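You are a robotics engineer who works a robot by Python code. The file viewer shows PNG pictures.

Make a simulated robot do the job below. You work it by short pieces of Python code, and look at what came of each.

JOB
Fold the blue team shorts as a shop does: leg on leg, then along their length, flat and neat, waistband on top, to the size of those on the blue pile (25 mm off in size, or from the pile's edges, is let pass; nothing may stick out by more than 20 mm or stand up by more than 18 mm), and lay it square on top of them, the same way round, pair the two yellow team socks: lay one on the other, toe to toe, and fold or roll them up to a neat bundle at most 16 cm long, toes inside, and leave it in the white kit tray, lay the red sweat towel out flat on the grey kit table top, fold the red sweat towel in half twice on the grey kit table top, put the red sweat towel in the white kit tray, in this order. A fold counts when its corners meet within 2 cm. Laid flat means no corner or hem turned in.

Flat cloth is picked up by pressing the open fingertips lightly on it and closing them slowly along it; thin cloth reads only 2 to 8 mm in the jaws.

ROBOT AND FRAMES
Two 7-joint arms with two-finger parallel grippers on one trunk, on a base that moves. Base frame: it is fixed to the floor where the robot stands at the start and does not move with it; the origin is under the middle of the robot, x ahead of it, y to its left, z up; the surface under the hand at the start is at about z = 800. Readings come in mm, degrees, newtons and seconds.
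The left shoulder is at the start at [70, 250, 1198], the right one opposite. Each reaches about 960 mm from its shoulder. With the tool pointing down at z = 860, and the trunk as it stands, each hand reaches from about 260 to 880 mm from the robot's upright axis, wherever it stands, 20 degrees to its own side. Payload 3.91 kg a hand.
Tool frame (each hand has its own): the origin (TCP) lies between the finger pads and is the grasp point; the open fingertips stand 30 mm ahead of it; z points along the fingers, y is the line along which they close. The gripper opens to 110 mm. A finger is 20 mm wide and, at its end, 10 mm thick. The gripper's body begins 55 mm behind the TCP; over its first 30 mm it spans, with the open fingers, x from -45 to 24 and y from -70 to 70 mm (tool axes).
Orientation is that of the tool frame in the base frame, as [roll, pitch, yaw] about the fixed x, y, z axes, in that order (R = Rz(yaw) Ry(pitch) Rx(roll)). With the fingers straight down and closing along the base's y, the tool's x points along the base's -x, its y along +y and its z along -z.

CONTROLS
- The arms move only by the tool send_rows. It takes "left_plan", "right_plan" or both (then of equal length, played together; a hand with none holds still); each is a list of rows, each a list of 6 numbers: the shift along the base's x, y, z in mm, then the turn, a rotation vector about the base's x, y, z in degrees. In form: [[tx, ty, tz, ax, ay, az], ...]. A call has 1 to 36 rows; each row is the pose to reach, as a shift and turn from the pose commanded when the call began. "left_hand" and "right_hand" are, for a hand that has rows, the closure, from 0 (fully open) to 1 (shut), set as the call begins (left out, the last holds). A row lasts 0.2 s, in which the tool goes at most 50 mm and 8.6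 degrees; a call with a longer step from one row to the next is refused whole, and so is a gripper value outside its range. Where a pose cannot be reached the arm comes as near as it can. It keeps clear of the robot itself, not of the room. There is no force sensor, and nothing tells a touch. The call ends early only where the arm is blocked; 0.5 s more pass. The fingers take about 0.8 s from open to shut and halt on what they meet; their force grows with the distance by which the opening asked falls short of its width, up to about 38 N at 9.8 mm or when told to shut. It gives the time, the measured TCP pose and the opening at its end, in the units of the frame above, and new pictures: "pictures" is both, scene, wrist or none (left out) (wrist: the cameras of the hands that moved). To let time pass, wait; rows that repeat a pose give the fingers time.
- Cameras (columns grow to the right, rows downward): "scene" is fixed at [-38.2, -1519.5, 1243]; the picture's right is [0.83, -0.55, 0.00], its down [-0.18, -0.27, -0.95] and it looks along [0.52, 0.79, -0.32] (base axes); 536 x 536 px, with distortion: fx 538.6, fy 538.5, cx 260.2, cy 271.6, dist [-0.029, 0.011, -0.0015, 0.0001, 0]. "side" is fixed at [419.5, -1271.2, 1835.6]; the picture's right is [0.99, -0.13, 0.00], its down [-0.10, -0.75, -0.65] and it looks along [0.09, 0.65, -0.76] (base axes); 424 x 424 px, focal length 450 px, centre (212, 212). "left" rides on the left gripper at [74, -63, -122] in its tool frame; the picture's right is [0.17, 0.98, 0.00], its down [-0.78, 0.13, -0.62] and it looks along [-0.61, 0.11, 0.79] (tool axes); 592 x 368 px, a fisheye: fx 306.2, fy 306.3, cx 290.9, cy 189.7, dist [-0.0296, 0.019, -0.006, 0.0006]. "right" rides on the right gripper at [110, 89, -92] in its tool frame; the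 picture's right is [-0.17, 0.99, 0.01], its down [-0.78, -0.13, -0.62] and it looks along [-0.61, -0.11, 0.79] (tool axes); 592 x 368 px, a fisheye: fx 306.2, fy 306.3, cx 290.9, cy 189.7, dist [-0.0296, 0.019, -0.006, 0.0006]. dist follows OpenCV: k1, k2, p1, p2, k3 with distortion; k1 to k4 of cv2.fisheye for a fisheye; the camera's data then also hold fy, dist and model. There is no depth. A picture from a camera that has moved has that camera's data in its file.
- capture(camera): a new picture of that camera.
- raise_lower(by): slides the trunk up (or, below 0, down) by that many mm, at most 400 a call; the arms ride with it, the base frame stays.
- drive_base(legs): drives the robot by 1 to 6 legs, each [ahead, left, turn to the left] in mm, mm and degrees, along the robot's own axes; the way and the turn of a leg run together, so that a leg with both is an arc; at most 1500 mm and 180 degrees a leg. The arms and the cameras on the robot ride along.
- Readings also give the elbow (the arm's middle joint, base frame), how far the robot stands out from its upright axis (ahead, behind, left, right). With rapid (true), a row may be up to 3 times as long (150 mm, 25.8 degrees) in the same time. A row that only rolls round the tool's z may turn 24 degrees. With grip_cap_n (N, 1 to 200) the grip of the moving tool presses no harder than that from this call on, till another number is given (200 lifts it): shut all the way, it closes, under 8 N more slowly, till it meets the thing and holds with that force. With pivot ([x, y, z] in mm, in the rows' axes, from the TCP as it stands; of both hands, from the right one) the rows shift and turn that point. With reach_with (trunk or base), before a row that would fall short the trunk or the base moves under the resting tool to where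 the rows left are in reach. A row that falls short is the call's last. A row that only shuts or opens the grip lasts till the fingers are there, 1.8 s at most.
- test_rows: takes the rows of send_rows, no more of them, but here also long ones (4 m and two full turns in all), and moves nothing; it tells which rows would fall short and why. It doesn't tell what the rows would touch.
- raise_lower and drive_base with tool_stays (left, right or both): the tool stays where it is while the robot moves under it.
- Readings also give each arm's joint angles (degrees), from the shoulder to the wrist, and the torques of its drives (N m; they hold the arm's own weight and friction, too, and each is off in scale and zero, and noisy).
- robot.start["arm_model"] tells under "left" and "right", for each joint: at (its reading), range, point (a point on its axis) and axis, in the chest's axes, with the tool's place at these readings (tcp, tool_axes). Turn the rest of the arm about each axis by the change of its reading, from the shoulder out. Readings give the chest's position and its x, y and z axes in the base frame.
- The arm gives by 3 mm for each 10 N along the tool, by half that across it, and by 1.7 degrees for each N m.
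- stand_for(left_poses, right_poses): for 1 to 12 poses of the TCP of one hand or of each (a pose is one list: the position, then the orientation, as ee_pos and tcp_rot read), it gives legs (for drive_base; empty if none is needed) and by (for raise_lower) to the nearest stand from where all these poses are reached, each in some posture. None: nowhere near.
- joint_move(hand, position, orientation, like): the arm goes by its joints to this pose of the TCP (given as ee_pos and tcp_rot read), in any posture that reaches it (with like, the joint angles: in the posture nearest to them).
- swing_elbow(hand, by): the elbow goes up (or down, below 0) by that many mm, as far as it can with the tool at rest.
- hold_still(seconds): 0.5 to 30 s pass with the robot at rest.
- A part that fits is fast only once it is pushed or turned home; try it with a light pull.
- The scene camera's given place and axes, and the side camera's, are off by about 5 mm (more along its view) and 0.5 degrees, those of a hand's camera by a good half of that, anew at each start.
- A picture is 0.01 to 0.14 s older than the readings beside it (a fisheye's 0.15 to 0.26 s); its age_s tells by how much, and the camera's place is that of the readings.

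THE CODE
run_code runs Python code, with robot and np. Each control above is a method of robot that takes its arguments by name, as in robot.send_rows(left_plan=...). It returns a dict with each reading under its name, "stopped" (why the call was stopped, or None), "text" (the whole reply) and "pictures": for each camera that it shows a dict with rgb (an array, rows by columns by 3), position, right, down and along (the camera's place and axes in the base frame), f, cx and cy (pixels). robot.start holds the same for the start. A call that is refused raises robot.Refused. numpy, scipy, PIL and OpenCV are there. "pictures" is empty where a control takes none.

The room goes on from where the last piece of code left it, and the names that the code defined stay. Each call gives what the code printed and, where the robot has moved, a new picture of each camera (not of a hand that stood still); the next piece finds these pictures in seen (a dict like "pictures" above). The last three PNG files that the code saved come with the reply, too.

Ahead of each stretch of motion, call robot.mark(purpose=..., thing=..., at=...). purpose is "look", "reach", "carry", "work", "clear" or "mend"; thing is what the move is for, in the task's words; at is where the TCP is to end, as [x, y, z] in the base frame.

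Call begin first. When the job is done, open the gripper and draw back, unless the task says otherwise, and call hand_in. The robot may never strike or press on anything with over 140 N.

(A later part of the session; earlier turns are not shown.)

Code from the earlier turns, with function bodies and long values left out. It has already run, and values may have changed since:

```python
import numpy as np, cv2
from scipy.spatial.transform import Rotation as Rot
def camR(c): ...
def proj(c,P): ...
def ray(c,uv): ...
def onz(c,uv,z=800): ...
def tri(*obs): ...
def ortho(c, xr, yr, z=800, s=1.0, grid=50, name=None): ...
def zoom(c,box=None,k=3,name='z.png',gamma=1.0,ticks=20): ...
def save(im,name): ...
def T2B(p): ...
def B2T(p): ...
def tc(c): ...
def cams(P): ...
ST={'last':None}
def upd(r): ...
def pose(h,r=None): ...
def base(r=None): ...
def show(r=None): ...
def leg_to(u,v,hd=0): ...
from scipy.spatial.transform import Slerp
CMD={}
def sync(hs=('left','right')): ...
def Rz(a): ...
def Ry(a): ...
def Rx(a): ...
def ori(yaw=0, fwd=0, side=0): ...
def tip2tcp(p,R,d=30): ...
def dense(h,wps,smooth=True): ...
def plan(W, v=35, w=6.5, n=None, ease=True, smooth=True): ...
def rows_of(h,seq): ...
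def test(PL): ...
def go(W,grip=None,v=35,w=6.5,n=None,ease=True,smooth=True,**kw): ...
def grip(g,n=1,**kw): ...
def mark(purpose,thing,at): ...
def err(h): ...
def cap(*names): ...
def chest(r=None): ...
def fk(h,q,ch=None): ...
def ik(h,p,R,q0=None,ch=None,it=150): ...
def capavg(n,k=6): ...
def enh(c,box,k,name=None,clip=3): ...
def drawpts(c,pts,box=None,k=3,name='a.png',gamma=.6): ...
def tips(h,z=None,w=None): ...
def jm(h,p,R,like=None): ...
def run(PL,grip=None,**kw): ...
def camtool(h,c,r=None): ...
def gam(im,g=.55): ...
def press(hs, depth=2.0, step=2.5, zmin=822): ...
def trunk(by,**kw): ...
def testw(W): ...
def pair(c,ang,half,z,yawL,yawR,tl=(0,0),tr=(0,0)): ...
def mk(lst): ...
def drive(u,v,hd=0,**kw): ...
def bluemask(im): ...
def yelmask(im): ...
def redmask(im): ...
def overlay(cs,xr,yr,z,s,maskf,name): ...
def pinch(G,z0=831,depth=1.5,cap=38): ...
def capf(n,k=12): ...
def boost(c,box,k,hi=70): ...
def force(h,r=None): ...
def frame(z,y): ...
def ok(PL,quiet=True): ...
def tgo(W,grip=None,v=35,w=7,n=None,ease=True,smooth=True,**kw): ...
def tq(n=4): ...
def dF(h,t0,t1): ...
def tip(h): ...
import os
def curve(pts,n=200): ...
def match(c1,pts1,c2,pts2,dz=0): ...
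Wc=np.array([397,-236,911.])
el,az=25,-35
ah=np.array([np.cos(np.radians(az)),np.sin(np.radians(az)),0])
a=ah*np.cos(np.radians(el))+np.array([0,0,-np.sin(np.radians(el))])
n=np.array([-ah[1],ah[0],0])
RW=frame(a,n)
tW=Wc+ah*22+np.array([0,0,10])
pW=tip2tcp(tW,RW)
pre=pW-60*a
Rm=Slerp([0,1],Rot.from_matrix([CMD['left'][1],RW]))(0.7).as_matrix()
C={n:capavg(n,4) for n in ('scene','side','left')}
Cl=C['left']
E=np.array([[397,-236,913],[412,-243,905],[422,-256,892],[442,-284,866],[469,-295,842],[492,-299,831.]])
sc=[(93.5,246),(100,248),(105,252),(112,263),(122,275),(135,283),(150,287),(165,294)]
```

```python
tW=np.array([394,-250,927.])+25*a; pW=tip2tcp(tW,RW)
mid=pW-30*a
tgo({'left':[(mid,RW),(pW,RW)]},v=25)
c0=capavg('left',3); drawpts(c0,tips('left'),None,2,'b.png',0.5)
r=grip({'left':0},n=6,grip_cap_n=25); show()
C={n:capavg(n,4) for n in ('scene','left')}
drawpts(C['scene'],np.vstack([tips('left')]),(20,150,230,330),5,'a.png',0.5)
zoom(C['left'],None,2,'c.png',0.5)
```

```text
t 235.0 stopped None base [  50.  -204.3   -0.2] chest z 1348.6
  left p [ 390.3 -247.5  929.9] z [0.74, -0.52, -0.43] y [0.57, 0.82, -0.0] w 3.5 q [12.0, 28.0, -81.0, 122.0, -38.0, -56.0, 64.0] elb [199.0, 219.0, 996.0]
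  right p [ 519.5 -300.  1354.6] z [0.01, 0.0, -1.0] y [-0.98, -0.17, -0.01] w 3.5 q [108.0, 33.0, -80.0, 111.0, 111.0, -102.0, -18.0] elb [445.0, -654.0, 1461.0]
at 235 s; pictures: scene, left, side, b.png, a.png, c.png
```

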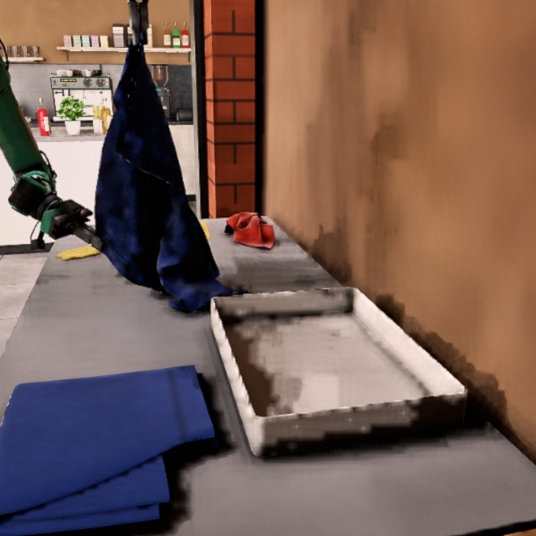

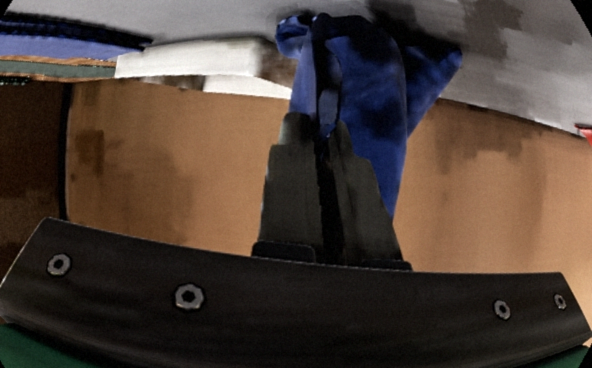

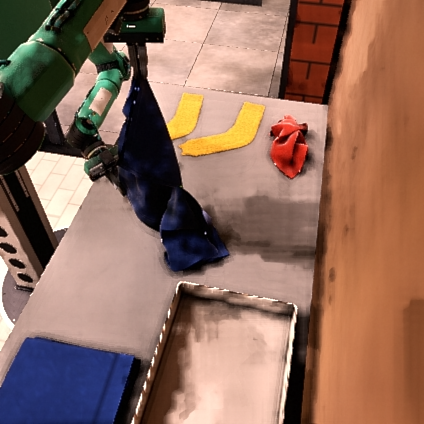

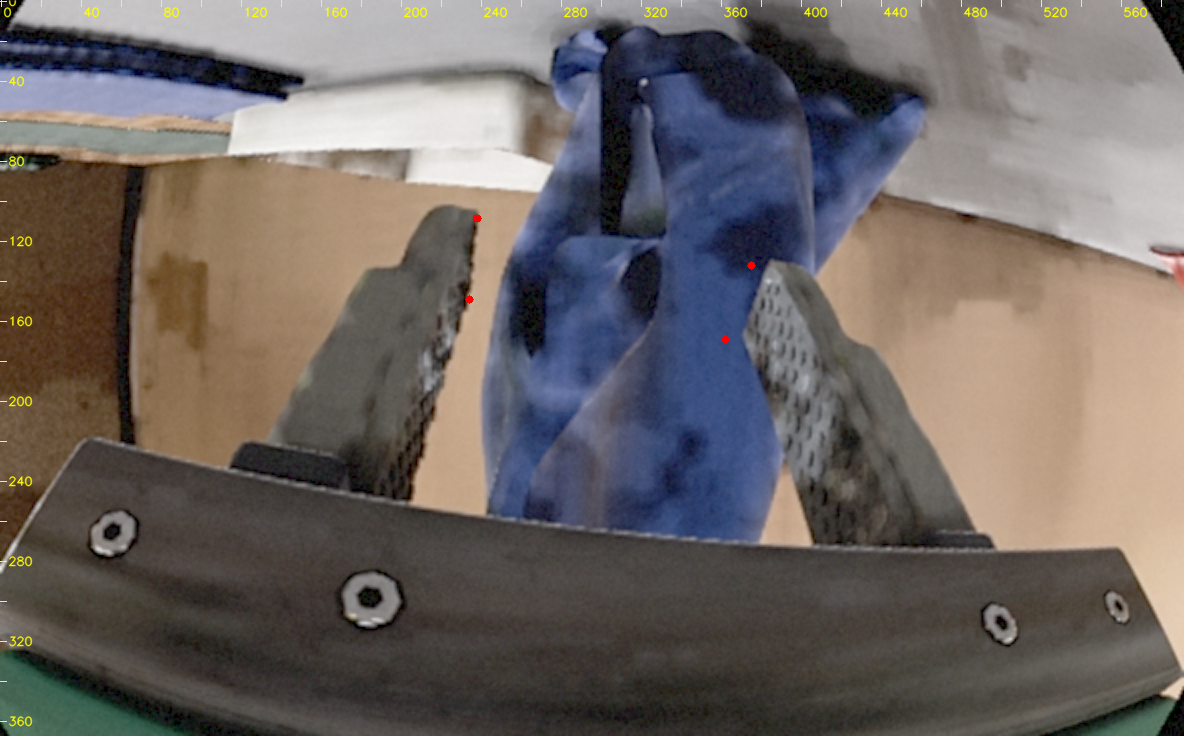

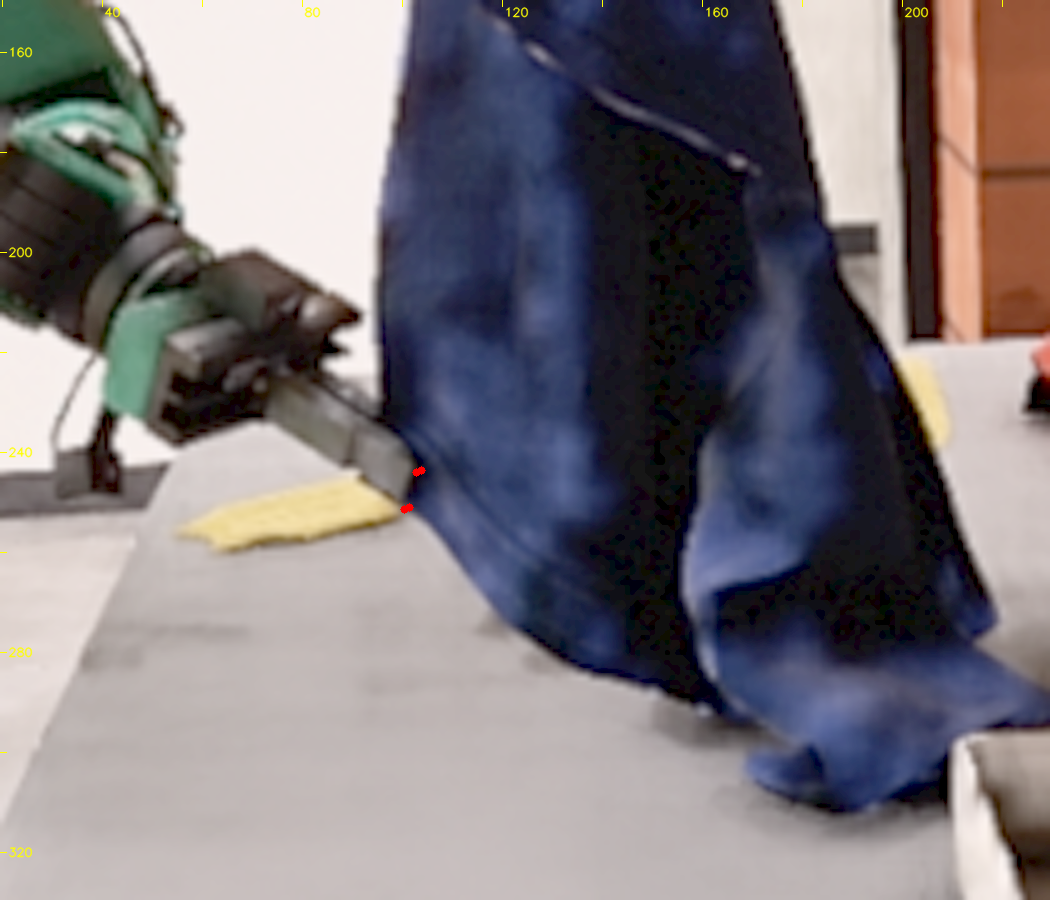

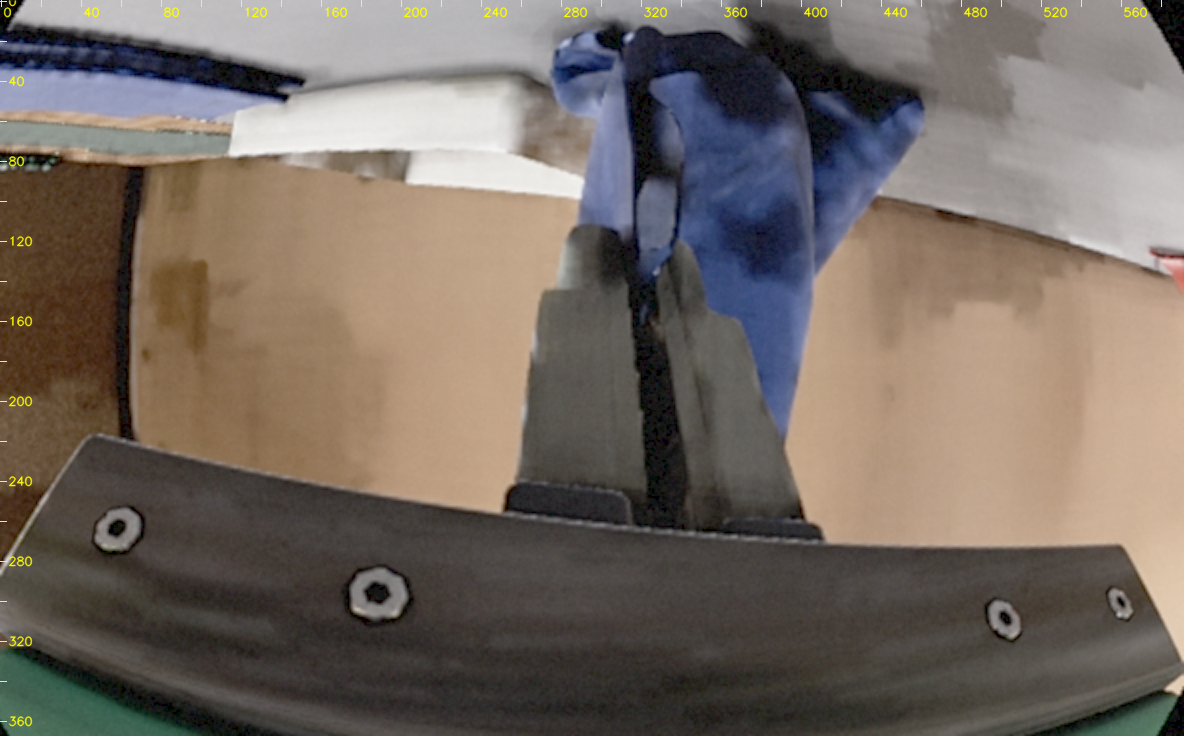

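```python
tl0=tip('left'); tr0=tip('right'); print(tl0,tr0,np.linalg.norm(tl0-tr0))
d0=(tl0-tr0)/np.linalg.norm(tl0-tr0); d1=np.array([0,1,-0.06]); d1/=np.linalg.norm(d1)
om=np.arccos(d0@d1); tr1=np.array([530,-420,1365.])
SL=Slerp([0,1],Rot.from_matrix([CMD['left'][1],ori(-90)])); SR=Slerp([0,1],Rot.from_matrix([CMD['right'][1],ori(90)]))
W={'left':[],'right':[]}
for s in np.linspace(0,1,7)[1:]:
    d=(np.sin((1-s)*om)*d0+np.sin(s*om)*d1)/np.sin(om); tr=tr0+(tr1-tr0)*s; L=424-12*np.sin(np.pi*s)
    Rl=SL(s).as_matrix(); Rr=SR(s).as_matrix()
    W['left'].append((tip2tcp(tr+L*d,Rl),Rl)); W['right'].append((tip2tcp(tr,Rr),Rr))
mark('work','blue team shorts (spread by the side seam)',W['left'][-1][0])
tgo(W); show()
C={n:capavg(n,4) for n in ('scene','side','left','right')}
zoom(C['scene'],(0,0,300,330),3,'a.png',0.5); zoom(C['side'],(60,0,300,300),3,'b.png',0.5)
save(np.vstack([gam(C['left']['rgb'],0.5),gam(C['right']['rgb'],0.5)]),'c.png')
```

```text
[ 412.6 -263.   916.4] [ 520. -300. 1325.] 424.07353962471797
18 rows: left hand would fall short: row 8, 9 (row 8: joint 4 at its end (1 is at the shoulder); short by 33.0 mm and 5.0 degrees; another posture of the arm reaches the last pose; with reach_with the robot looks for a place from which the rows are in reach)
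Traceback (most recent call last):
  File "code91", line 11, in <module>
    tgo(W); show()
    ~~~^^^
  File "code75", line 9, in tgo
    if not ok(PL): raise RuntimeError('not in reach; nothing moved')
                   ^^^^^^^^^^^^^^^^^^^^^^^^^^^^^^^^^^^^^^^^^^^^^^^^^
RuntimeError: not in reach; nothing moved
at 235 s; pictures: scene, side
```

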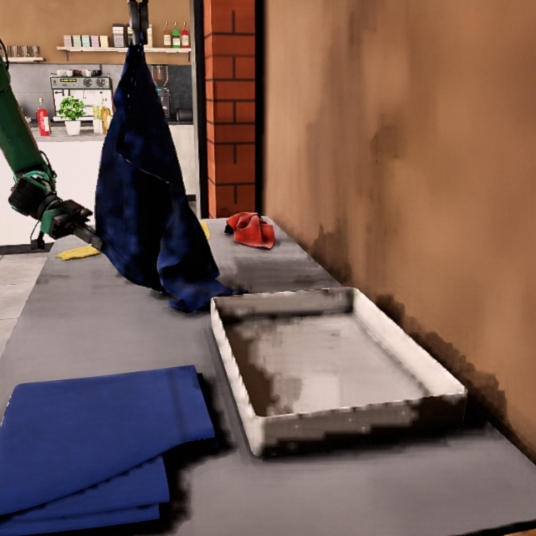

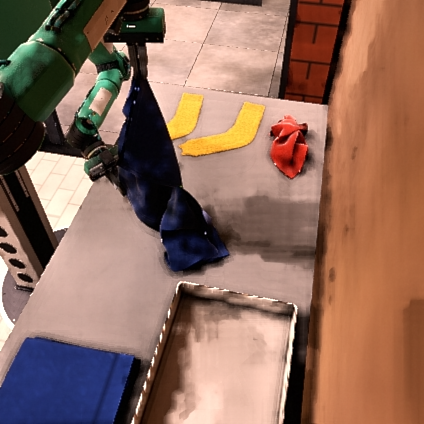

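```python
tr1=np.array([570,-420,1365.])
W={'left':[],'right':[]}
for s in np.linspace(0,1,7)[1:]:
    d=(np.sin((1-s)*om)*d0+np.sin(s*om)*d1)/np.sin(om); tr=tr0+(tr1-tr0)*s; L=424-12*np.sin(np.pi*s)
    tl=tr+L*d+np.array([85*np.sin(np.pi*s)**.8,0,0]); tl=tr+(tl-tr)/np.linalg.norm(tl-tr)*L
    Rl=SL(s).as_matrix(); Rr=SR(s).as_matrix()
    W['left'].append((tip2tcp(tl,Rl),Rl)); W['right'].append((tip2tcp(tr,Rr),Rr))
mark('work','blue team shorts (spread by the side seam)',W['left'][-1][0])
tgo(W); show()
def look4(bs=(0,0,300,330),bd=(60,0,300,300)):
    global C
    C={n:capavg(n,4) for n in ('scene','side','left','right')}
    zoom(C['scene'],bs,3,'a.png',0.5); zoom(C['side'],bd,3,'b.png',0.5)
    save(np.vstack([gam(C['left']['rgb'],0.5),gam(C['right']['rgb'],0.5)]),'c.png')
look4()
```

```text
t 239.3 stopped None base [  49.9 -204.3   -0.2] chest z 1348.6
  left p [ 569.8    2.5 1369.5] z [-0.0, 0.0, -1.0] y [1.0, 0.0, -0.0] w 3.5 q [112.0, 45.0, -85.0, 106.0, 111.0, -105.0, -25.0] elb [394.0, 315.0, 1461.0]
  right p [ 570.  -420.  1394.1] z [-0.0, 0.0, -1.0] y [-1.0, -0.0, 0.0] w 3.5 q [117.0, 45.0, -88.0, 104.0, 114.0, -105.0, -28.0] elb [381.0, -725.0, 1482.0]
at 240 s; pictures: scene, right, left, side, a.png, b.png, c.png
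```

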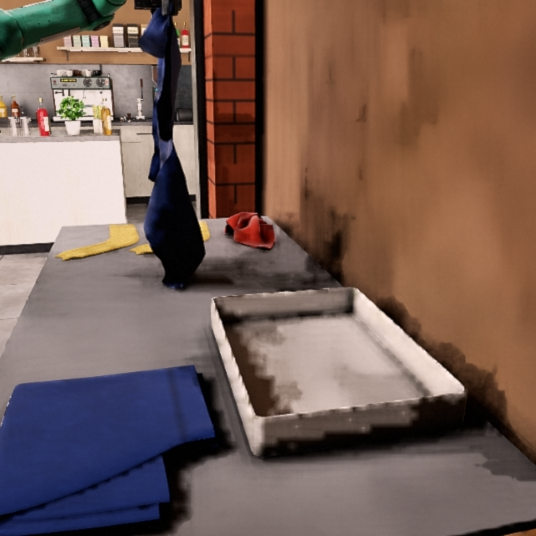

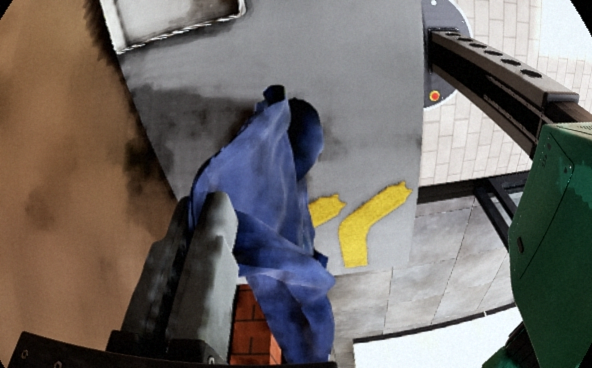

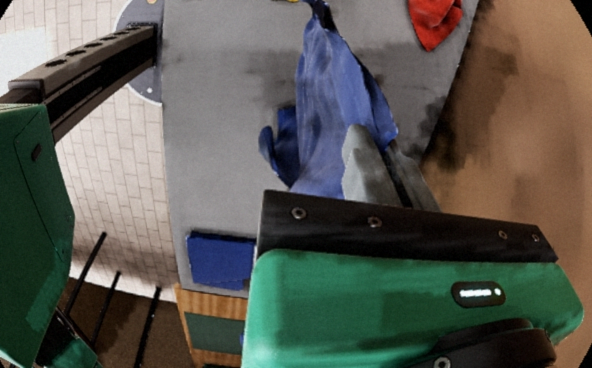

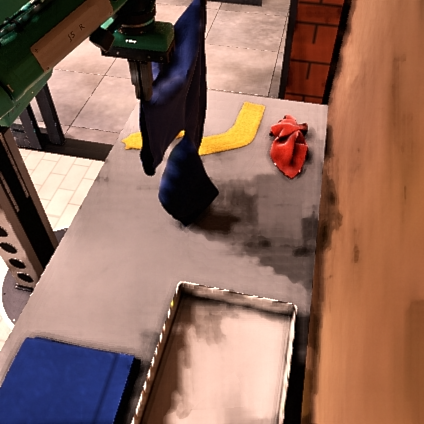

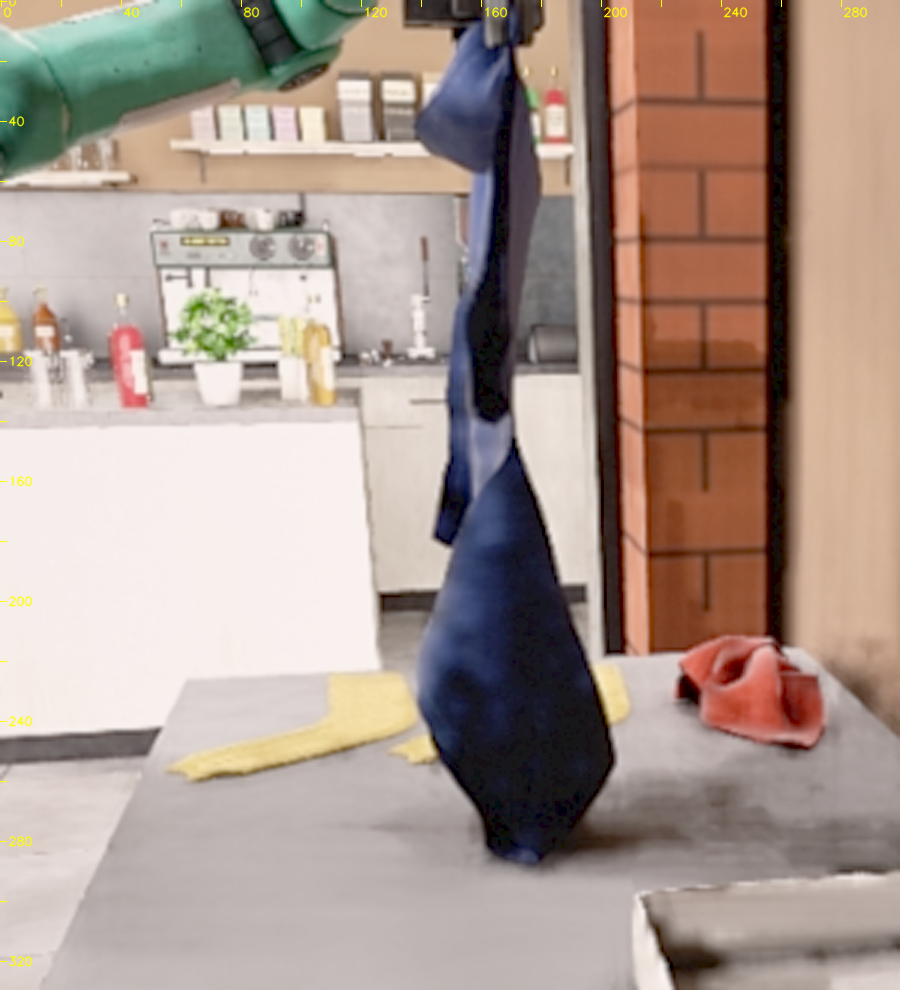

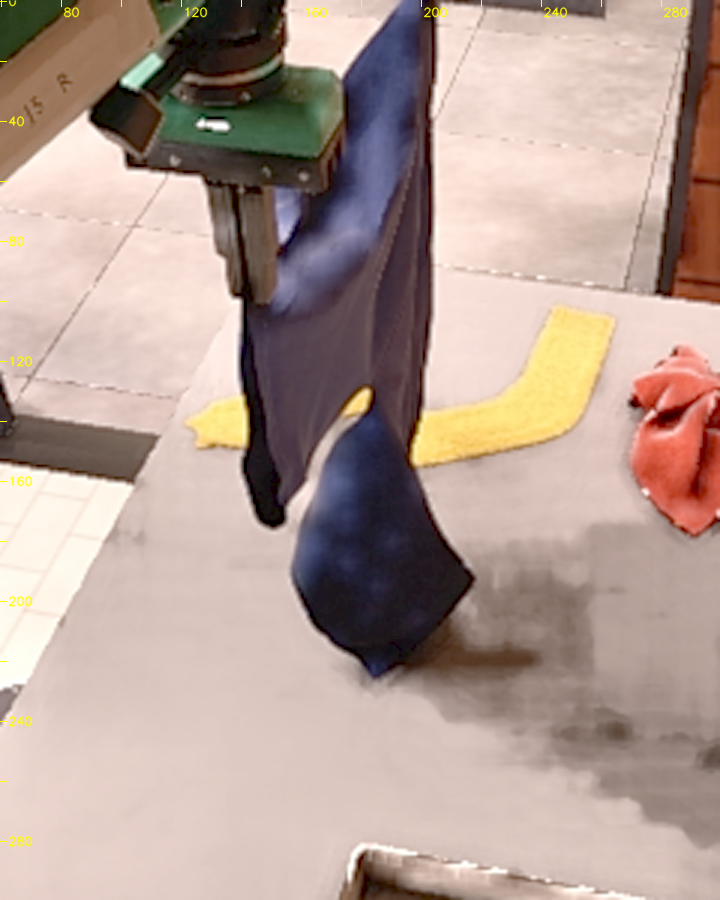

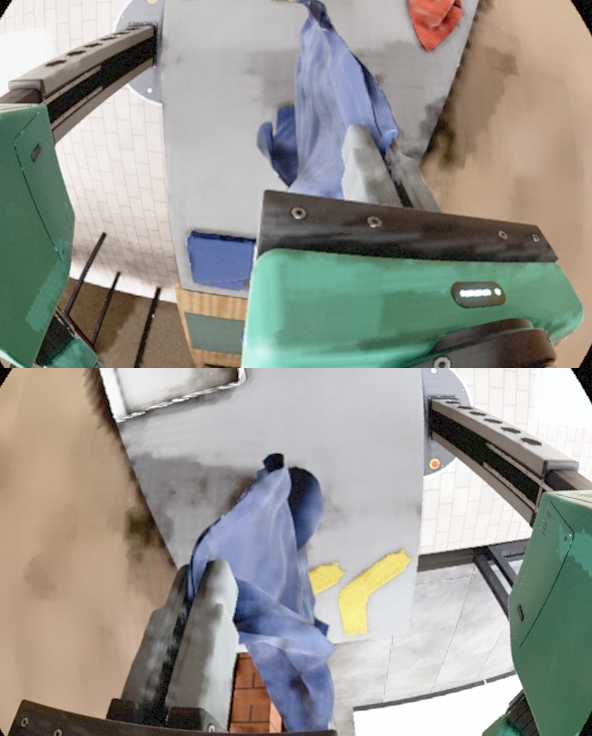

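```python
t0=tq()
mark('work','blue team shorts (smooth the side seam)',CMD['left'][0]+[0,20,0])
for d in (8,5,4,3,3,3):
    go({'left':[(CMD['left'][0]+[0,d,0],None)],'right':[(CMD['right'][0]-[0,d,0],None)]},grip={'left':0,'right':0},grip_cap_n=38)
    t1=tq(); fl=dF('left',t0,t1); fr=dF('right',t0,t1)
    print(round(np.linalg.norm(tip('left')-tip('right')),1),fl.round(1),fr.round(1),ST['last']['left_gripper_width'],ST['last']['right_gripper_width'])
    if (abs(fl[1])+abs(fr[1]))/2>4.0: break
look4()
```

```text
440.0 [ 0.6 -1.4  1.2] [ 0.5  0.3 -0.5] 3.1 3.1
450.0 [-0.5 -2.2  2.5] [-0.2  1.9 -0.2] 3.1 3.1
457.9 [ 0.1 -4.6 -0.6] [0.2 3.9 0.1] 3.1 3.1
at 246 s; pictures: scene, right, left, side, a.png, b.png, c.png
```

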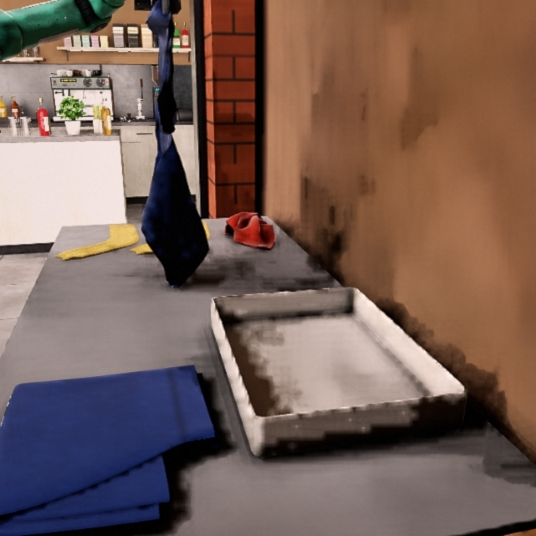

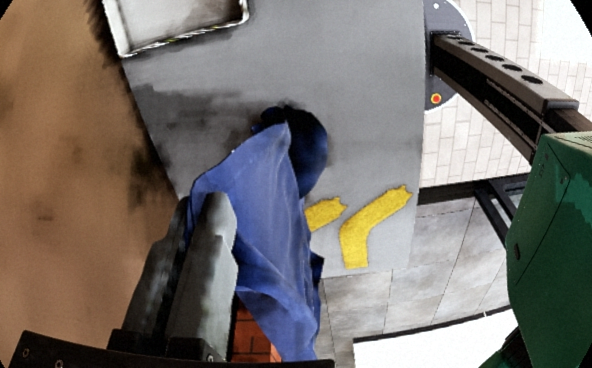

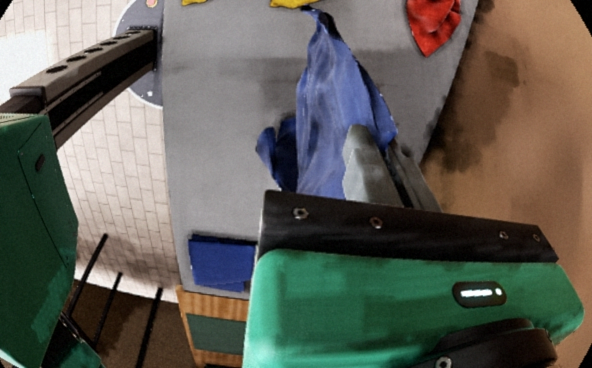

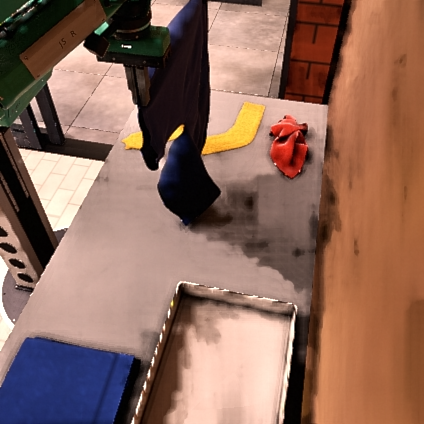

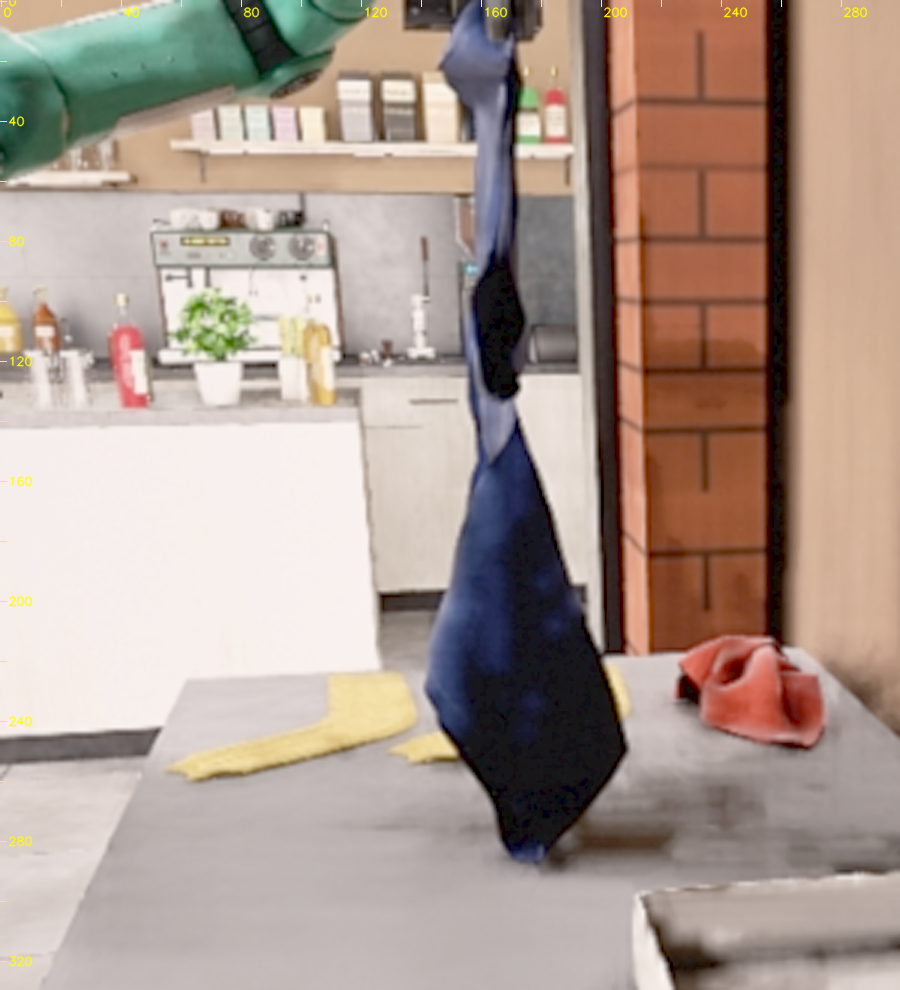

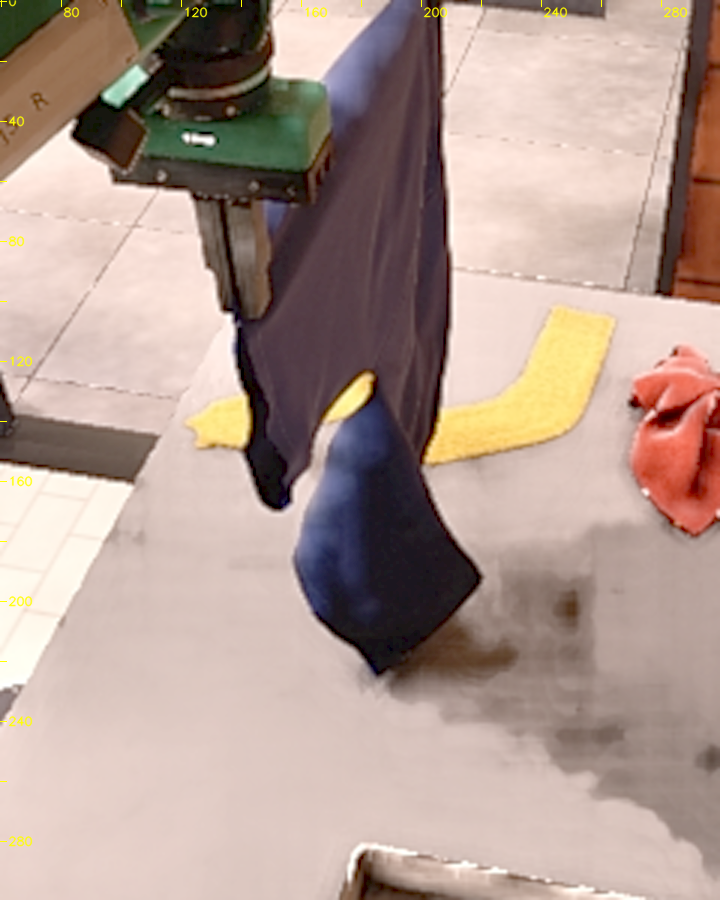

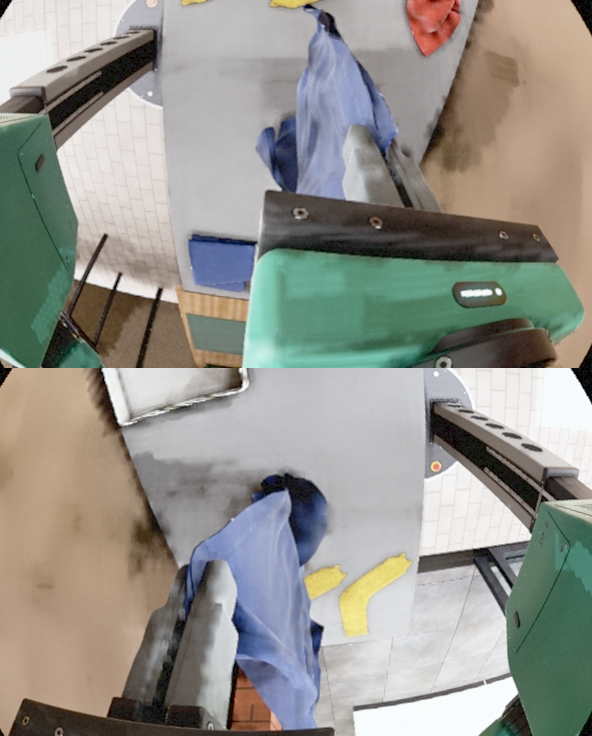

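```python
C={n:capavg(n,8) for n in ('scene','side','left','right')}
for nm,s,d in [('IB',(208,248),(220,192)),('Hp',(175,287),(185,224)),('bulge',(142,229),(158,187)),('crotch',(171,140),(184,124)),('IA',(167,132),(152,170))]:
    print(nm,tri((C['scene'],s),(C['side'],d)))
zoom(C['right'],(150,80,370,368),4,'a.png',0.55); zoom(C['left'],(230,0,430,200),5,'b.png',0.55); zoom(C['side'],(120,60,240,240),6,'c.png',0.35)
```

```text
IB (array([ 657.4, -158.9,  870.5]), [0.6, 0.6])
Hp (array([ 568.7, -246.3,  805.2]), [2.6, 2.6])
bulge (array([ 501.6, -249.9,  949.7]), [1.2, 1.2])
crotch (array([ 575. , -203.2, 1138.4]), [2.8, 2.8])
IA (array([ 557.2, -402.2, 1168.6]), [0.3, 0.3])
at 248 s; pictures: a.png, b.png, c.png
```

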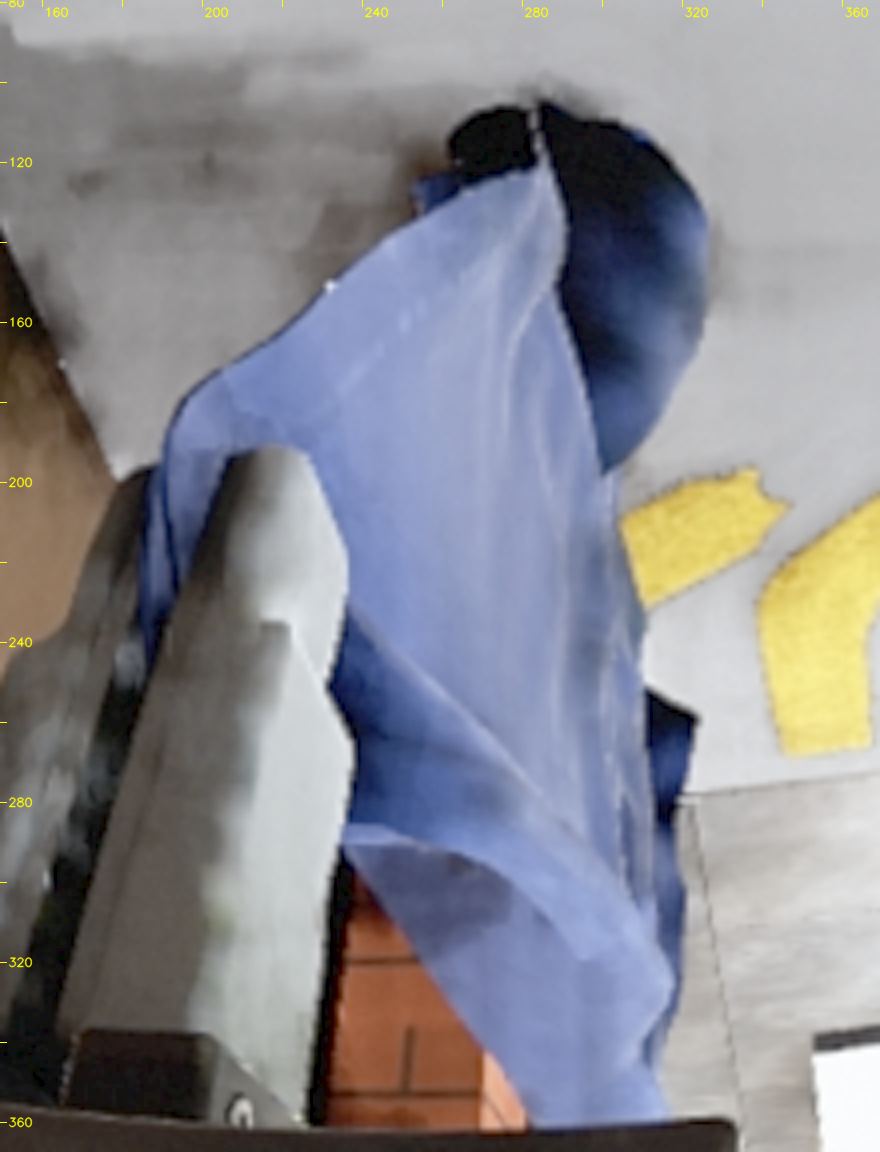

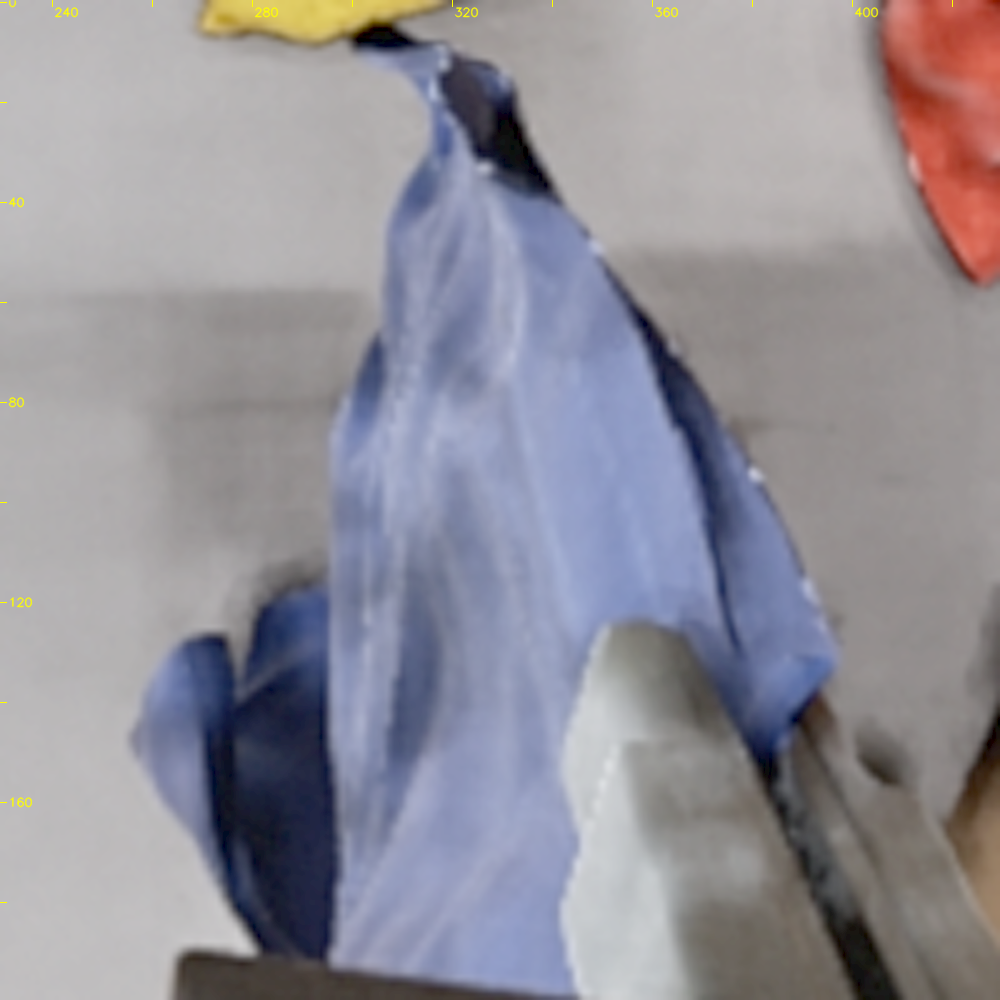

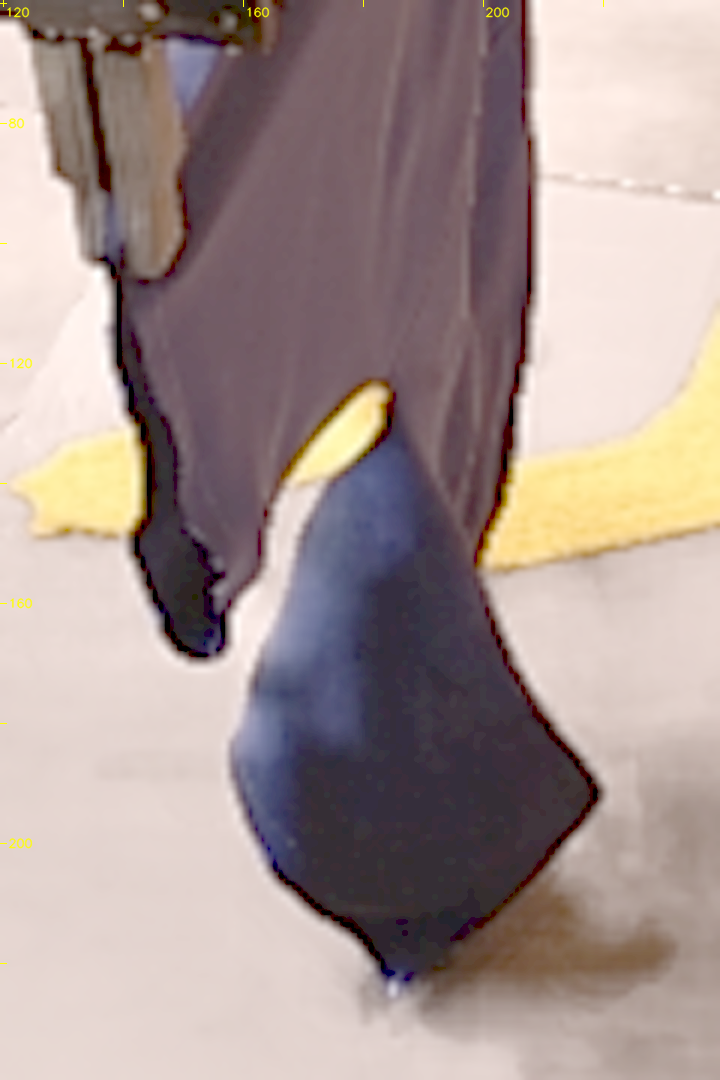

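```python
print(ST['last']['text'][:1500])
def oriH(h,lean):  # closing along u; lean>0: fingers point toward the robot (-u)
    return Ry(lean)@ori(-90 if h=='left' else 90)
print(oriH('left',30)[:,2])
cp,cR=chest()
for bu,cz in ((50,1450),(-50,1420),(-100,1400)):
  ch=(cp+np.array([bu-50,0,cz-cp[2]]),cR)
  for h,t,lean in (('left',(300,-70,1390),30),('left',(300,-70,1390),45),('right',(330,-520,1370),30),('right',(330,-520,1370),45)):
    R=oriH(h,lean); q,e1,e2,pts=ik(h,tip2tcp(t,R),R,ch=ch); print(bu,cz,h,lean,q.round(0),round(e1,1),round(e2,1))
for bu,cz in ((50,1348),(50,1200),(110,1200)):
  ch=(cp+np.array([bu-50,0,cz-cp[2]]),cR)
  for h,t,lean in (('left',(710,5,815),30),('right',(795,-435,815),0),('right',(795,-435,815),20),('right',(795,-435,815),35)):
    R=oriH(h,lean); q,e1,e2,pts=ik(h,tip2tcp(t,R),R,ch=ch); print(bu,cz,h,lean,q.round(0),round(e1,1),round(e2,1))
zoom(C['right'],(400,0,592,250),4,'a.png',0.6)
```

```text
time_s: 245.9
left_ee_pos: [541.2, -179.7, 1369.6]
left_tcp_rot: [-179.9, 0.0, 69.7]
left_gripper_width: 3.1
left_joint angles: [111.6, 47.4, -84.9, 106.4, 110.5, -105.5, -27.3]
left_joint torques: [26.06, -0.6, 9.51, -2.86, -0.4, -1.02, -0.05]
left_elbow: [474.9, 172.0, 1456.0]
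right_ee_pos: [382.8, -606.1, 1395.3]
right_tcp_rot: [-179.5, 0.3, -110.1]
right_gripper_width: 3.1
right_joint angles: [116.5, 47.3, -87.8, 104.3, 113.0, -105.5, -29.8]
right_joint torques: [18.64, -3.54, 7.16, -3.64, -0.47, -1.02, -0.08]
right_elbow: [94.0, -819.0, 1477.0]
left joints allow a turn about the tool's z of: [140.0, -220.0]
right joints allow a turn about the tool's z of: [210.0, -140.0]
trunk travel left (down, up): [-784.0, 156.0]
robot x, y, heading: [-24.0, -208.9, -20.5]
stands out: [580.0, 290.0, 600.0, 600.0]
chest position: [-20.4, -209.6, 1348.7]
chest axes: [[0.9363, -0.3512, -0.0038], [0.3512, 0.9363, 0.0], [0.0036, -0.0013, 1.0]]
[-0.5  0.  -0.9]
50 1450 left 30 [106.  42. -81. 134. 142. -92.   7.] 0.0 0.0
50 1450 left 45 [ 95.  41. -78. 129. 148. -97.   6.] 0.0 0.0
50 1450 right 30 [ 124.   72. -107.  133.  135. -109.  -25.] 0.0 0.0
50 1450 right 45 [ 121.   68. -113.  127.  142. -112.  -26.] 0.0 0.0
-50 1420 left 30 [114.  40. -92. 117. 142. -99.  -9.] 0.0 0.0
-50 1420 left 45 [ 106.   38.  -90.  111.  150. -105.   -8.] 0.0 0.0
-50 1420 right 30 [ 128.   61. -114.  115.  134. -110.  -35.] 0.0 0.0
-50 1420 right 45 [ 126.   56. -120.  108.  143. -115.  -37.] 0.2 0.0
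-100 1400 left 30 [ 117.   37.  -96.  107.  143. -103.  -16.] 0.0 0.0
-100 1400 left 45 [ 111.   35.  -95.  101.  151. -109.  -15.] 0.0 0.0
-100 1400 right 30 [ 129.   55. -117.  105.  135. -111.  -41.] 0.0 0.0
-100 1400 right 45 [ 130.   48. -128.   98.  145. -115.  -46.] 2.3 0.7
50 1348 left 30 [ 64.  -2. -87.   2.  87. -94. -86.] 8.1 0.3
50 1348 right 0 [ 63.  15. -83.  35.  75. -69. -69.] 0.0 0.0
50 1348 right 20 [ 66.  -0. -96.   2.  97. -85. -88.] 45.0 1.5
50 1348 right 35 [  67.   -1. -100.    2.  103.  -98.  -88.] 94.8 4.4
50 1200 left 30 [  79.   18. -102.   45.  107.  -98.  -63.] 0.0 0.0
50 1200 right 0 [ 76.  26. -89.  57.  82. -79. -58.] 0.0 0.0
50 1200 right 20 [ 76.   1. -85.   6.  86. -97. -86.] 1.3 0.2
50 1200 right 35 [  77.    7.  -96.   17.  100. -105.  -80.] 46.9 4.6
110 1200 left 30 [  80.   27. -103.   66.  107.  -94.  -53.] 0.0 0.0
110 1200 right 0 [ 75.  34. -91.  74.  81. -78. -49.] 0.0 0.0
110 1200 right 20 [ 79.  22. -98.  50.  99. -92. -63.] 0.0 0.0
110 1200 right 35 [  75.    3.  -95.    9.   97. -109.  -84.] 0.0 0.0
at 248 s; pictures: a.png
```

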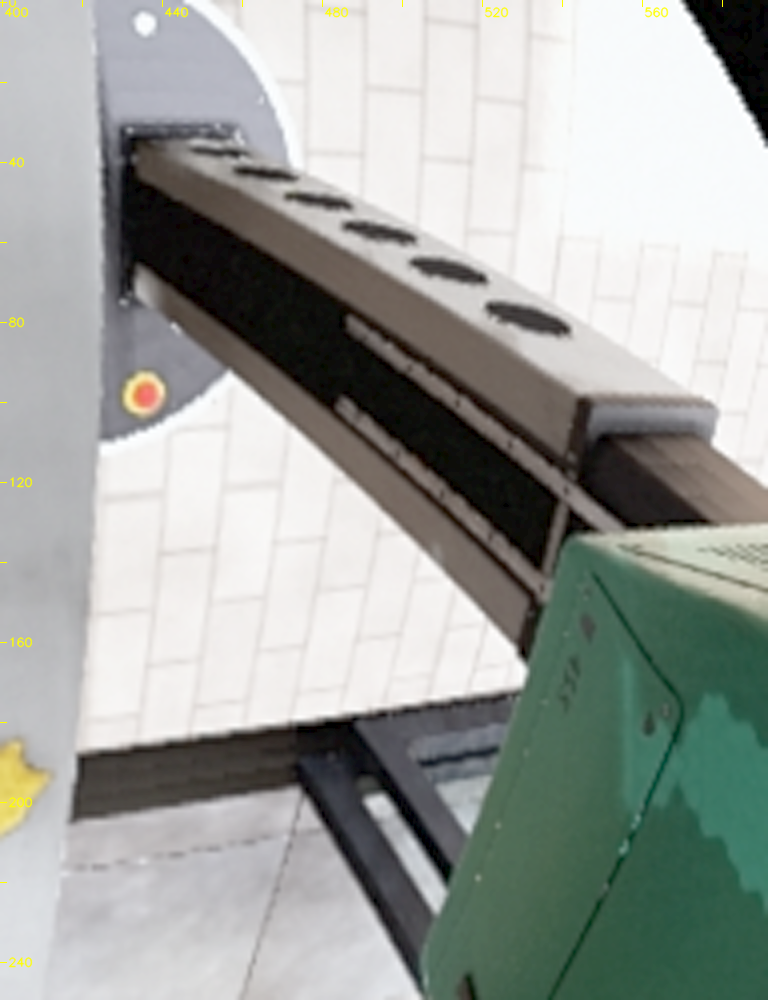

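```python
def HP(h,t,lean,yaw=0):
    R=Rz(yaw)@oriH(h,lean); return (tip2tcp(np.array(t,float),R),R)
def both(l,r,lean):
    l=np.array(l,float); r=np.array(r,float); d=l-r; yaw=np.degrees(np.arctan2(-d[0],d[1]))
    return HP('left',l,lean,yaw),HP('right',r,lean,yaw),np.linalg.norm(d)
S=[((255,-200,1392),(285,-648,1362),15),((300,-180,1335),(338,-628,1312),18),((430,-120,1195),(480,-567,1200),25),((560,-60,1050),(622,-503,1090),30)]
ch=(cp+np.array([-150,-130,50]),cR)
for l,r,le in S:
    a_,b_,L=both(l,r,le); print(round(L),[ (lambda x:(x[0].round(0),round(x[1],1)))(ik(h,*w,ch=ch)) for h,w in (('left',a_),('right',b_))])
```

```text
450 [(array([122.,  41., -91., 121., 136., -96.,  -3.]), np.float64(0.0)), (array([ 131.,   64., -109.,  121.,  126., -106.,  -36.]), np.float64(0.0))]
450 [(array([116.,  43., -97., 118., 130., -94., -10.]), np.float64(0.0)), (array([ 121.,   57., -110.,  114.,  122., -102.,  -40.]), np.float64(0.0))]
450 [(array([ 100.,   41., -104.,   95.,  118.,  -95.,  -32.]), np.float64(0.0)), (array([ 102.,   35., -109.,   83.,  117.,  -99.,  -52.]), np.float64(0.0))]
449 [(array([  82.,   26., -103.,   49.,  110.,  -99.,  -60.]), np.float64(0.0)), (array([  82.,   -0.,  -95.,   14.,   96., -110.,  -83.]), np.float64(7.1))]
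at 248 s; pictures: none, as the robot has not moved
```

```python
mark('carry','blue team shorts (lay out on the table)',(740,-435,1040))
trunk(55); drive(-50,-334); show()
S=[((262,-200,1392),(292,-648,1362),15)]
def path(S):
    W={'left':[],'right':[]}
    for l,r,le in S:
        a_,b_,L=both(l,r,le); W['left'].append(a_); W['right'].append(b_); print(round(L),end=' ')
    return W
tgo(path(S),v=25); show()
look4((0,0,300,380),(0,0,300,340))
```

```text
t 251.0 stopped None base [ -54.2 -334.     0.1] chest z 1404.4
  left p [ 471.8 -104.6 1422.1] z [-0.01, -0.0, -1.0] y [1.0, 0.01, -0.01] w 3.1 q [112.0, 47.0, -85.0, 106.0, 110.0, -105.0, -27.0] elb [282.0, 198.0, 1512.0]
  right p [ 474.3 -559.2 1448.3] z [0.0, -0.0, -1.0] y [-1.0, -0.0, 0.0] w 3.1 q [116.0, 47.0, -88.0, 104.0, 113.0, -106.0, -30.0] elb [276.0, -863.0, 1533.0]
450 OFF left [-3.3 -5.3  2.2]
t 253.7 stopped None base [ -54.2 -334.2    0.1] chest z 1404.2
  left p [ 266.4 -204.8 1423.2] z [-0.25, -0.01, -0.97] y [0.97, 0.06, -0.25] w 3.1 q [117.0, 41.0, -81.0, 128.0, 137.0, -96.0, 6.0] elb [295.0, 165.0, 1550.0]
  right p [ 296.1 -651.5 1392.1] z [-0.25, -0.01, -0.97] y [-0.97, -0.07, 0.25] w 3.1 q [116.0, 70.0, -87.0, 129.0, 128.0, -112.0, -28.0] elb [157.0, -954.0, 1472.0]
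at 254 s; pictures: scene, right, left, side, a.png, b.png, c.png
```

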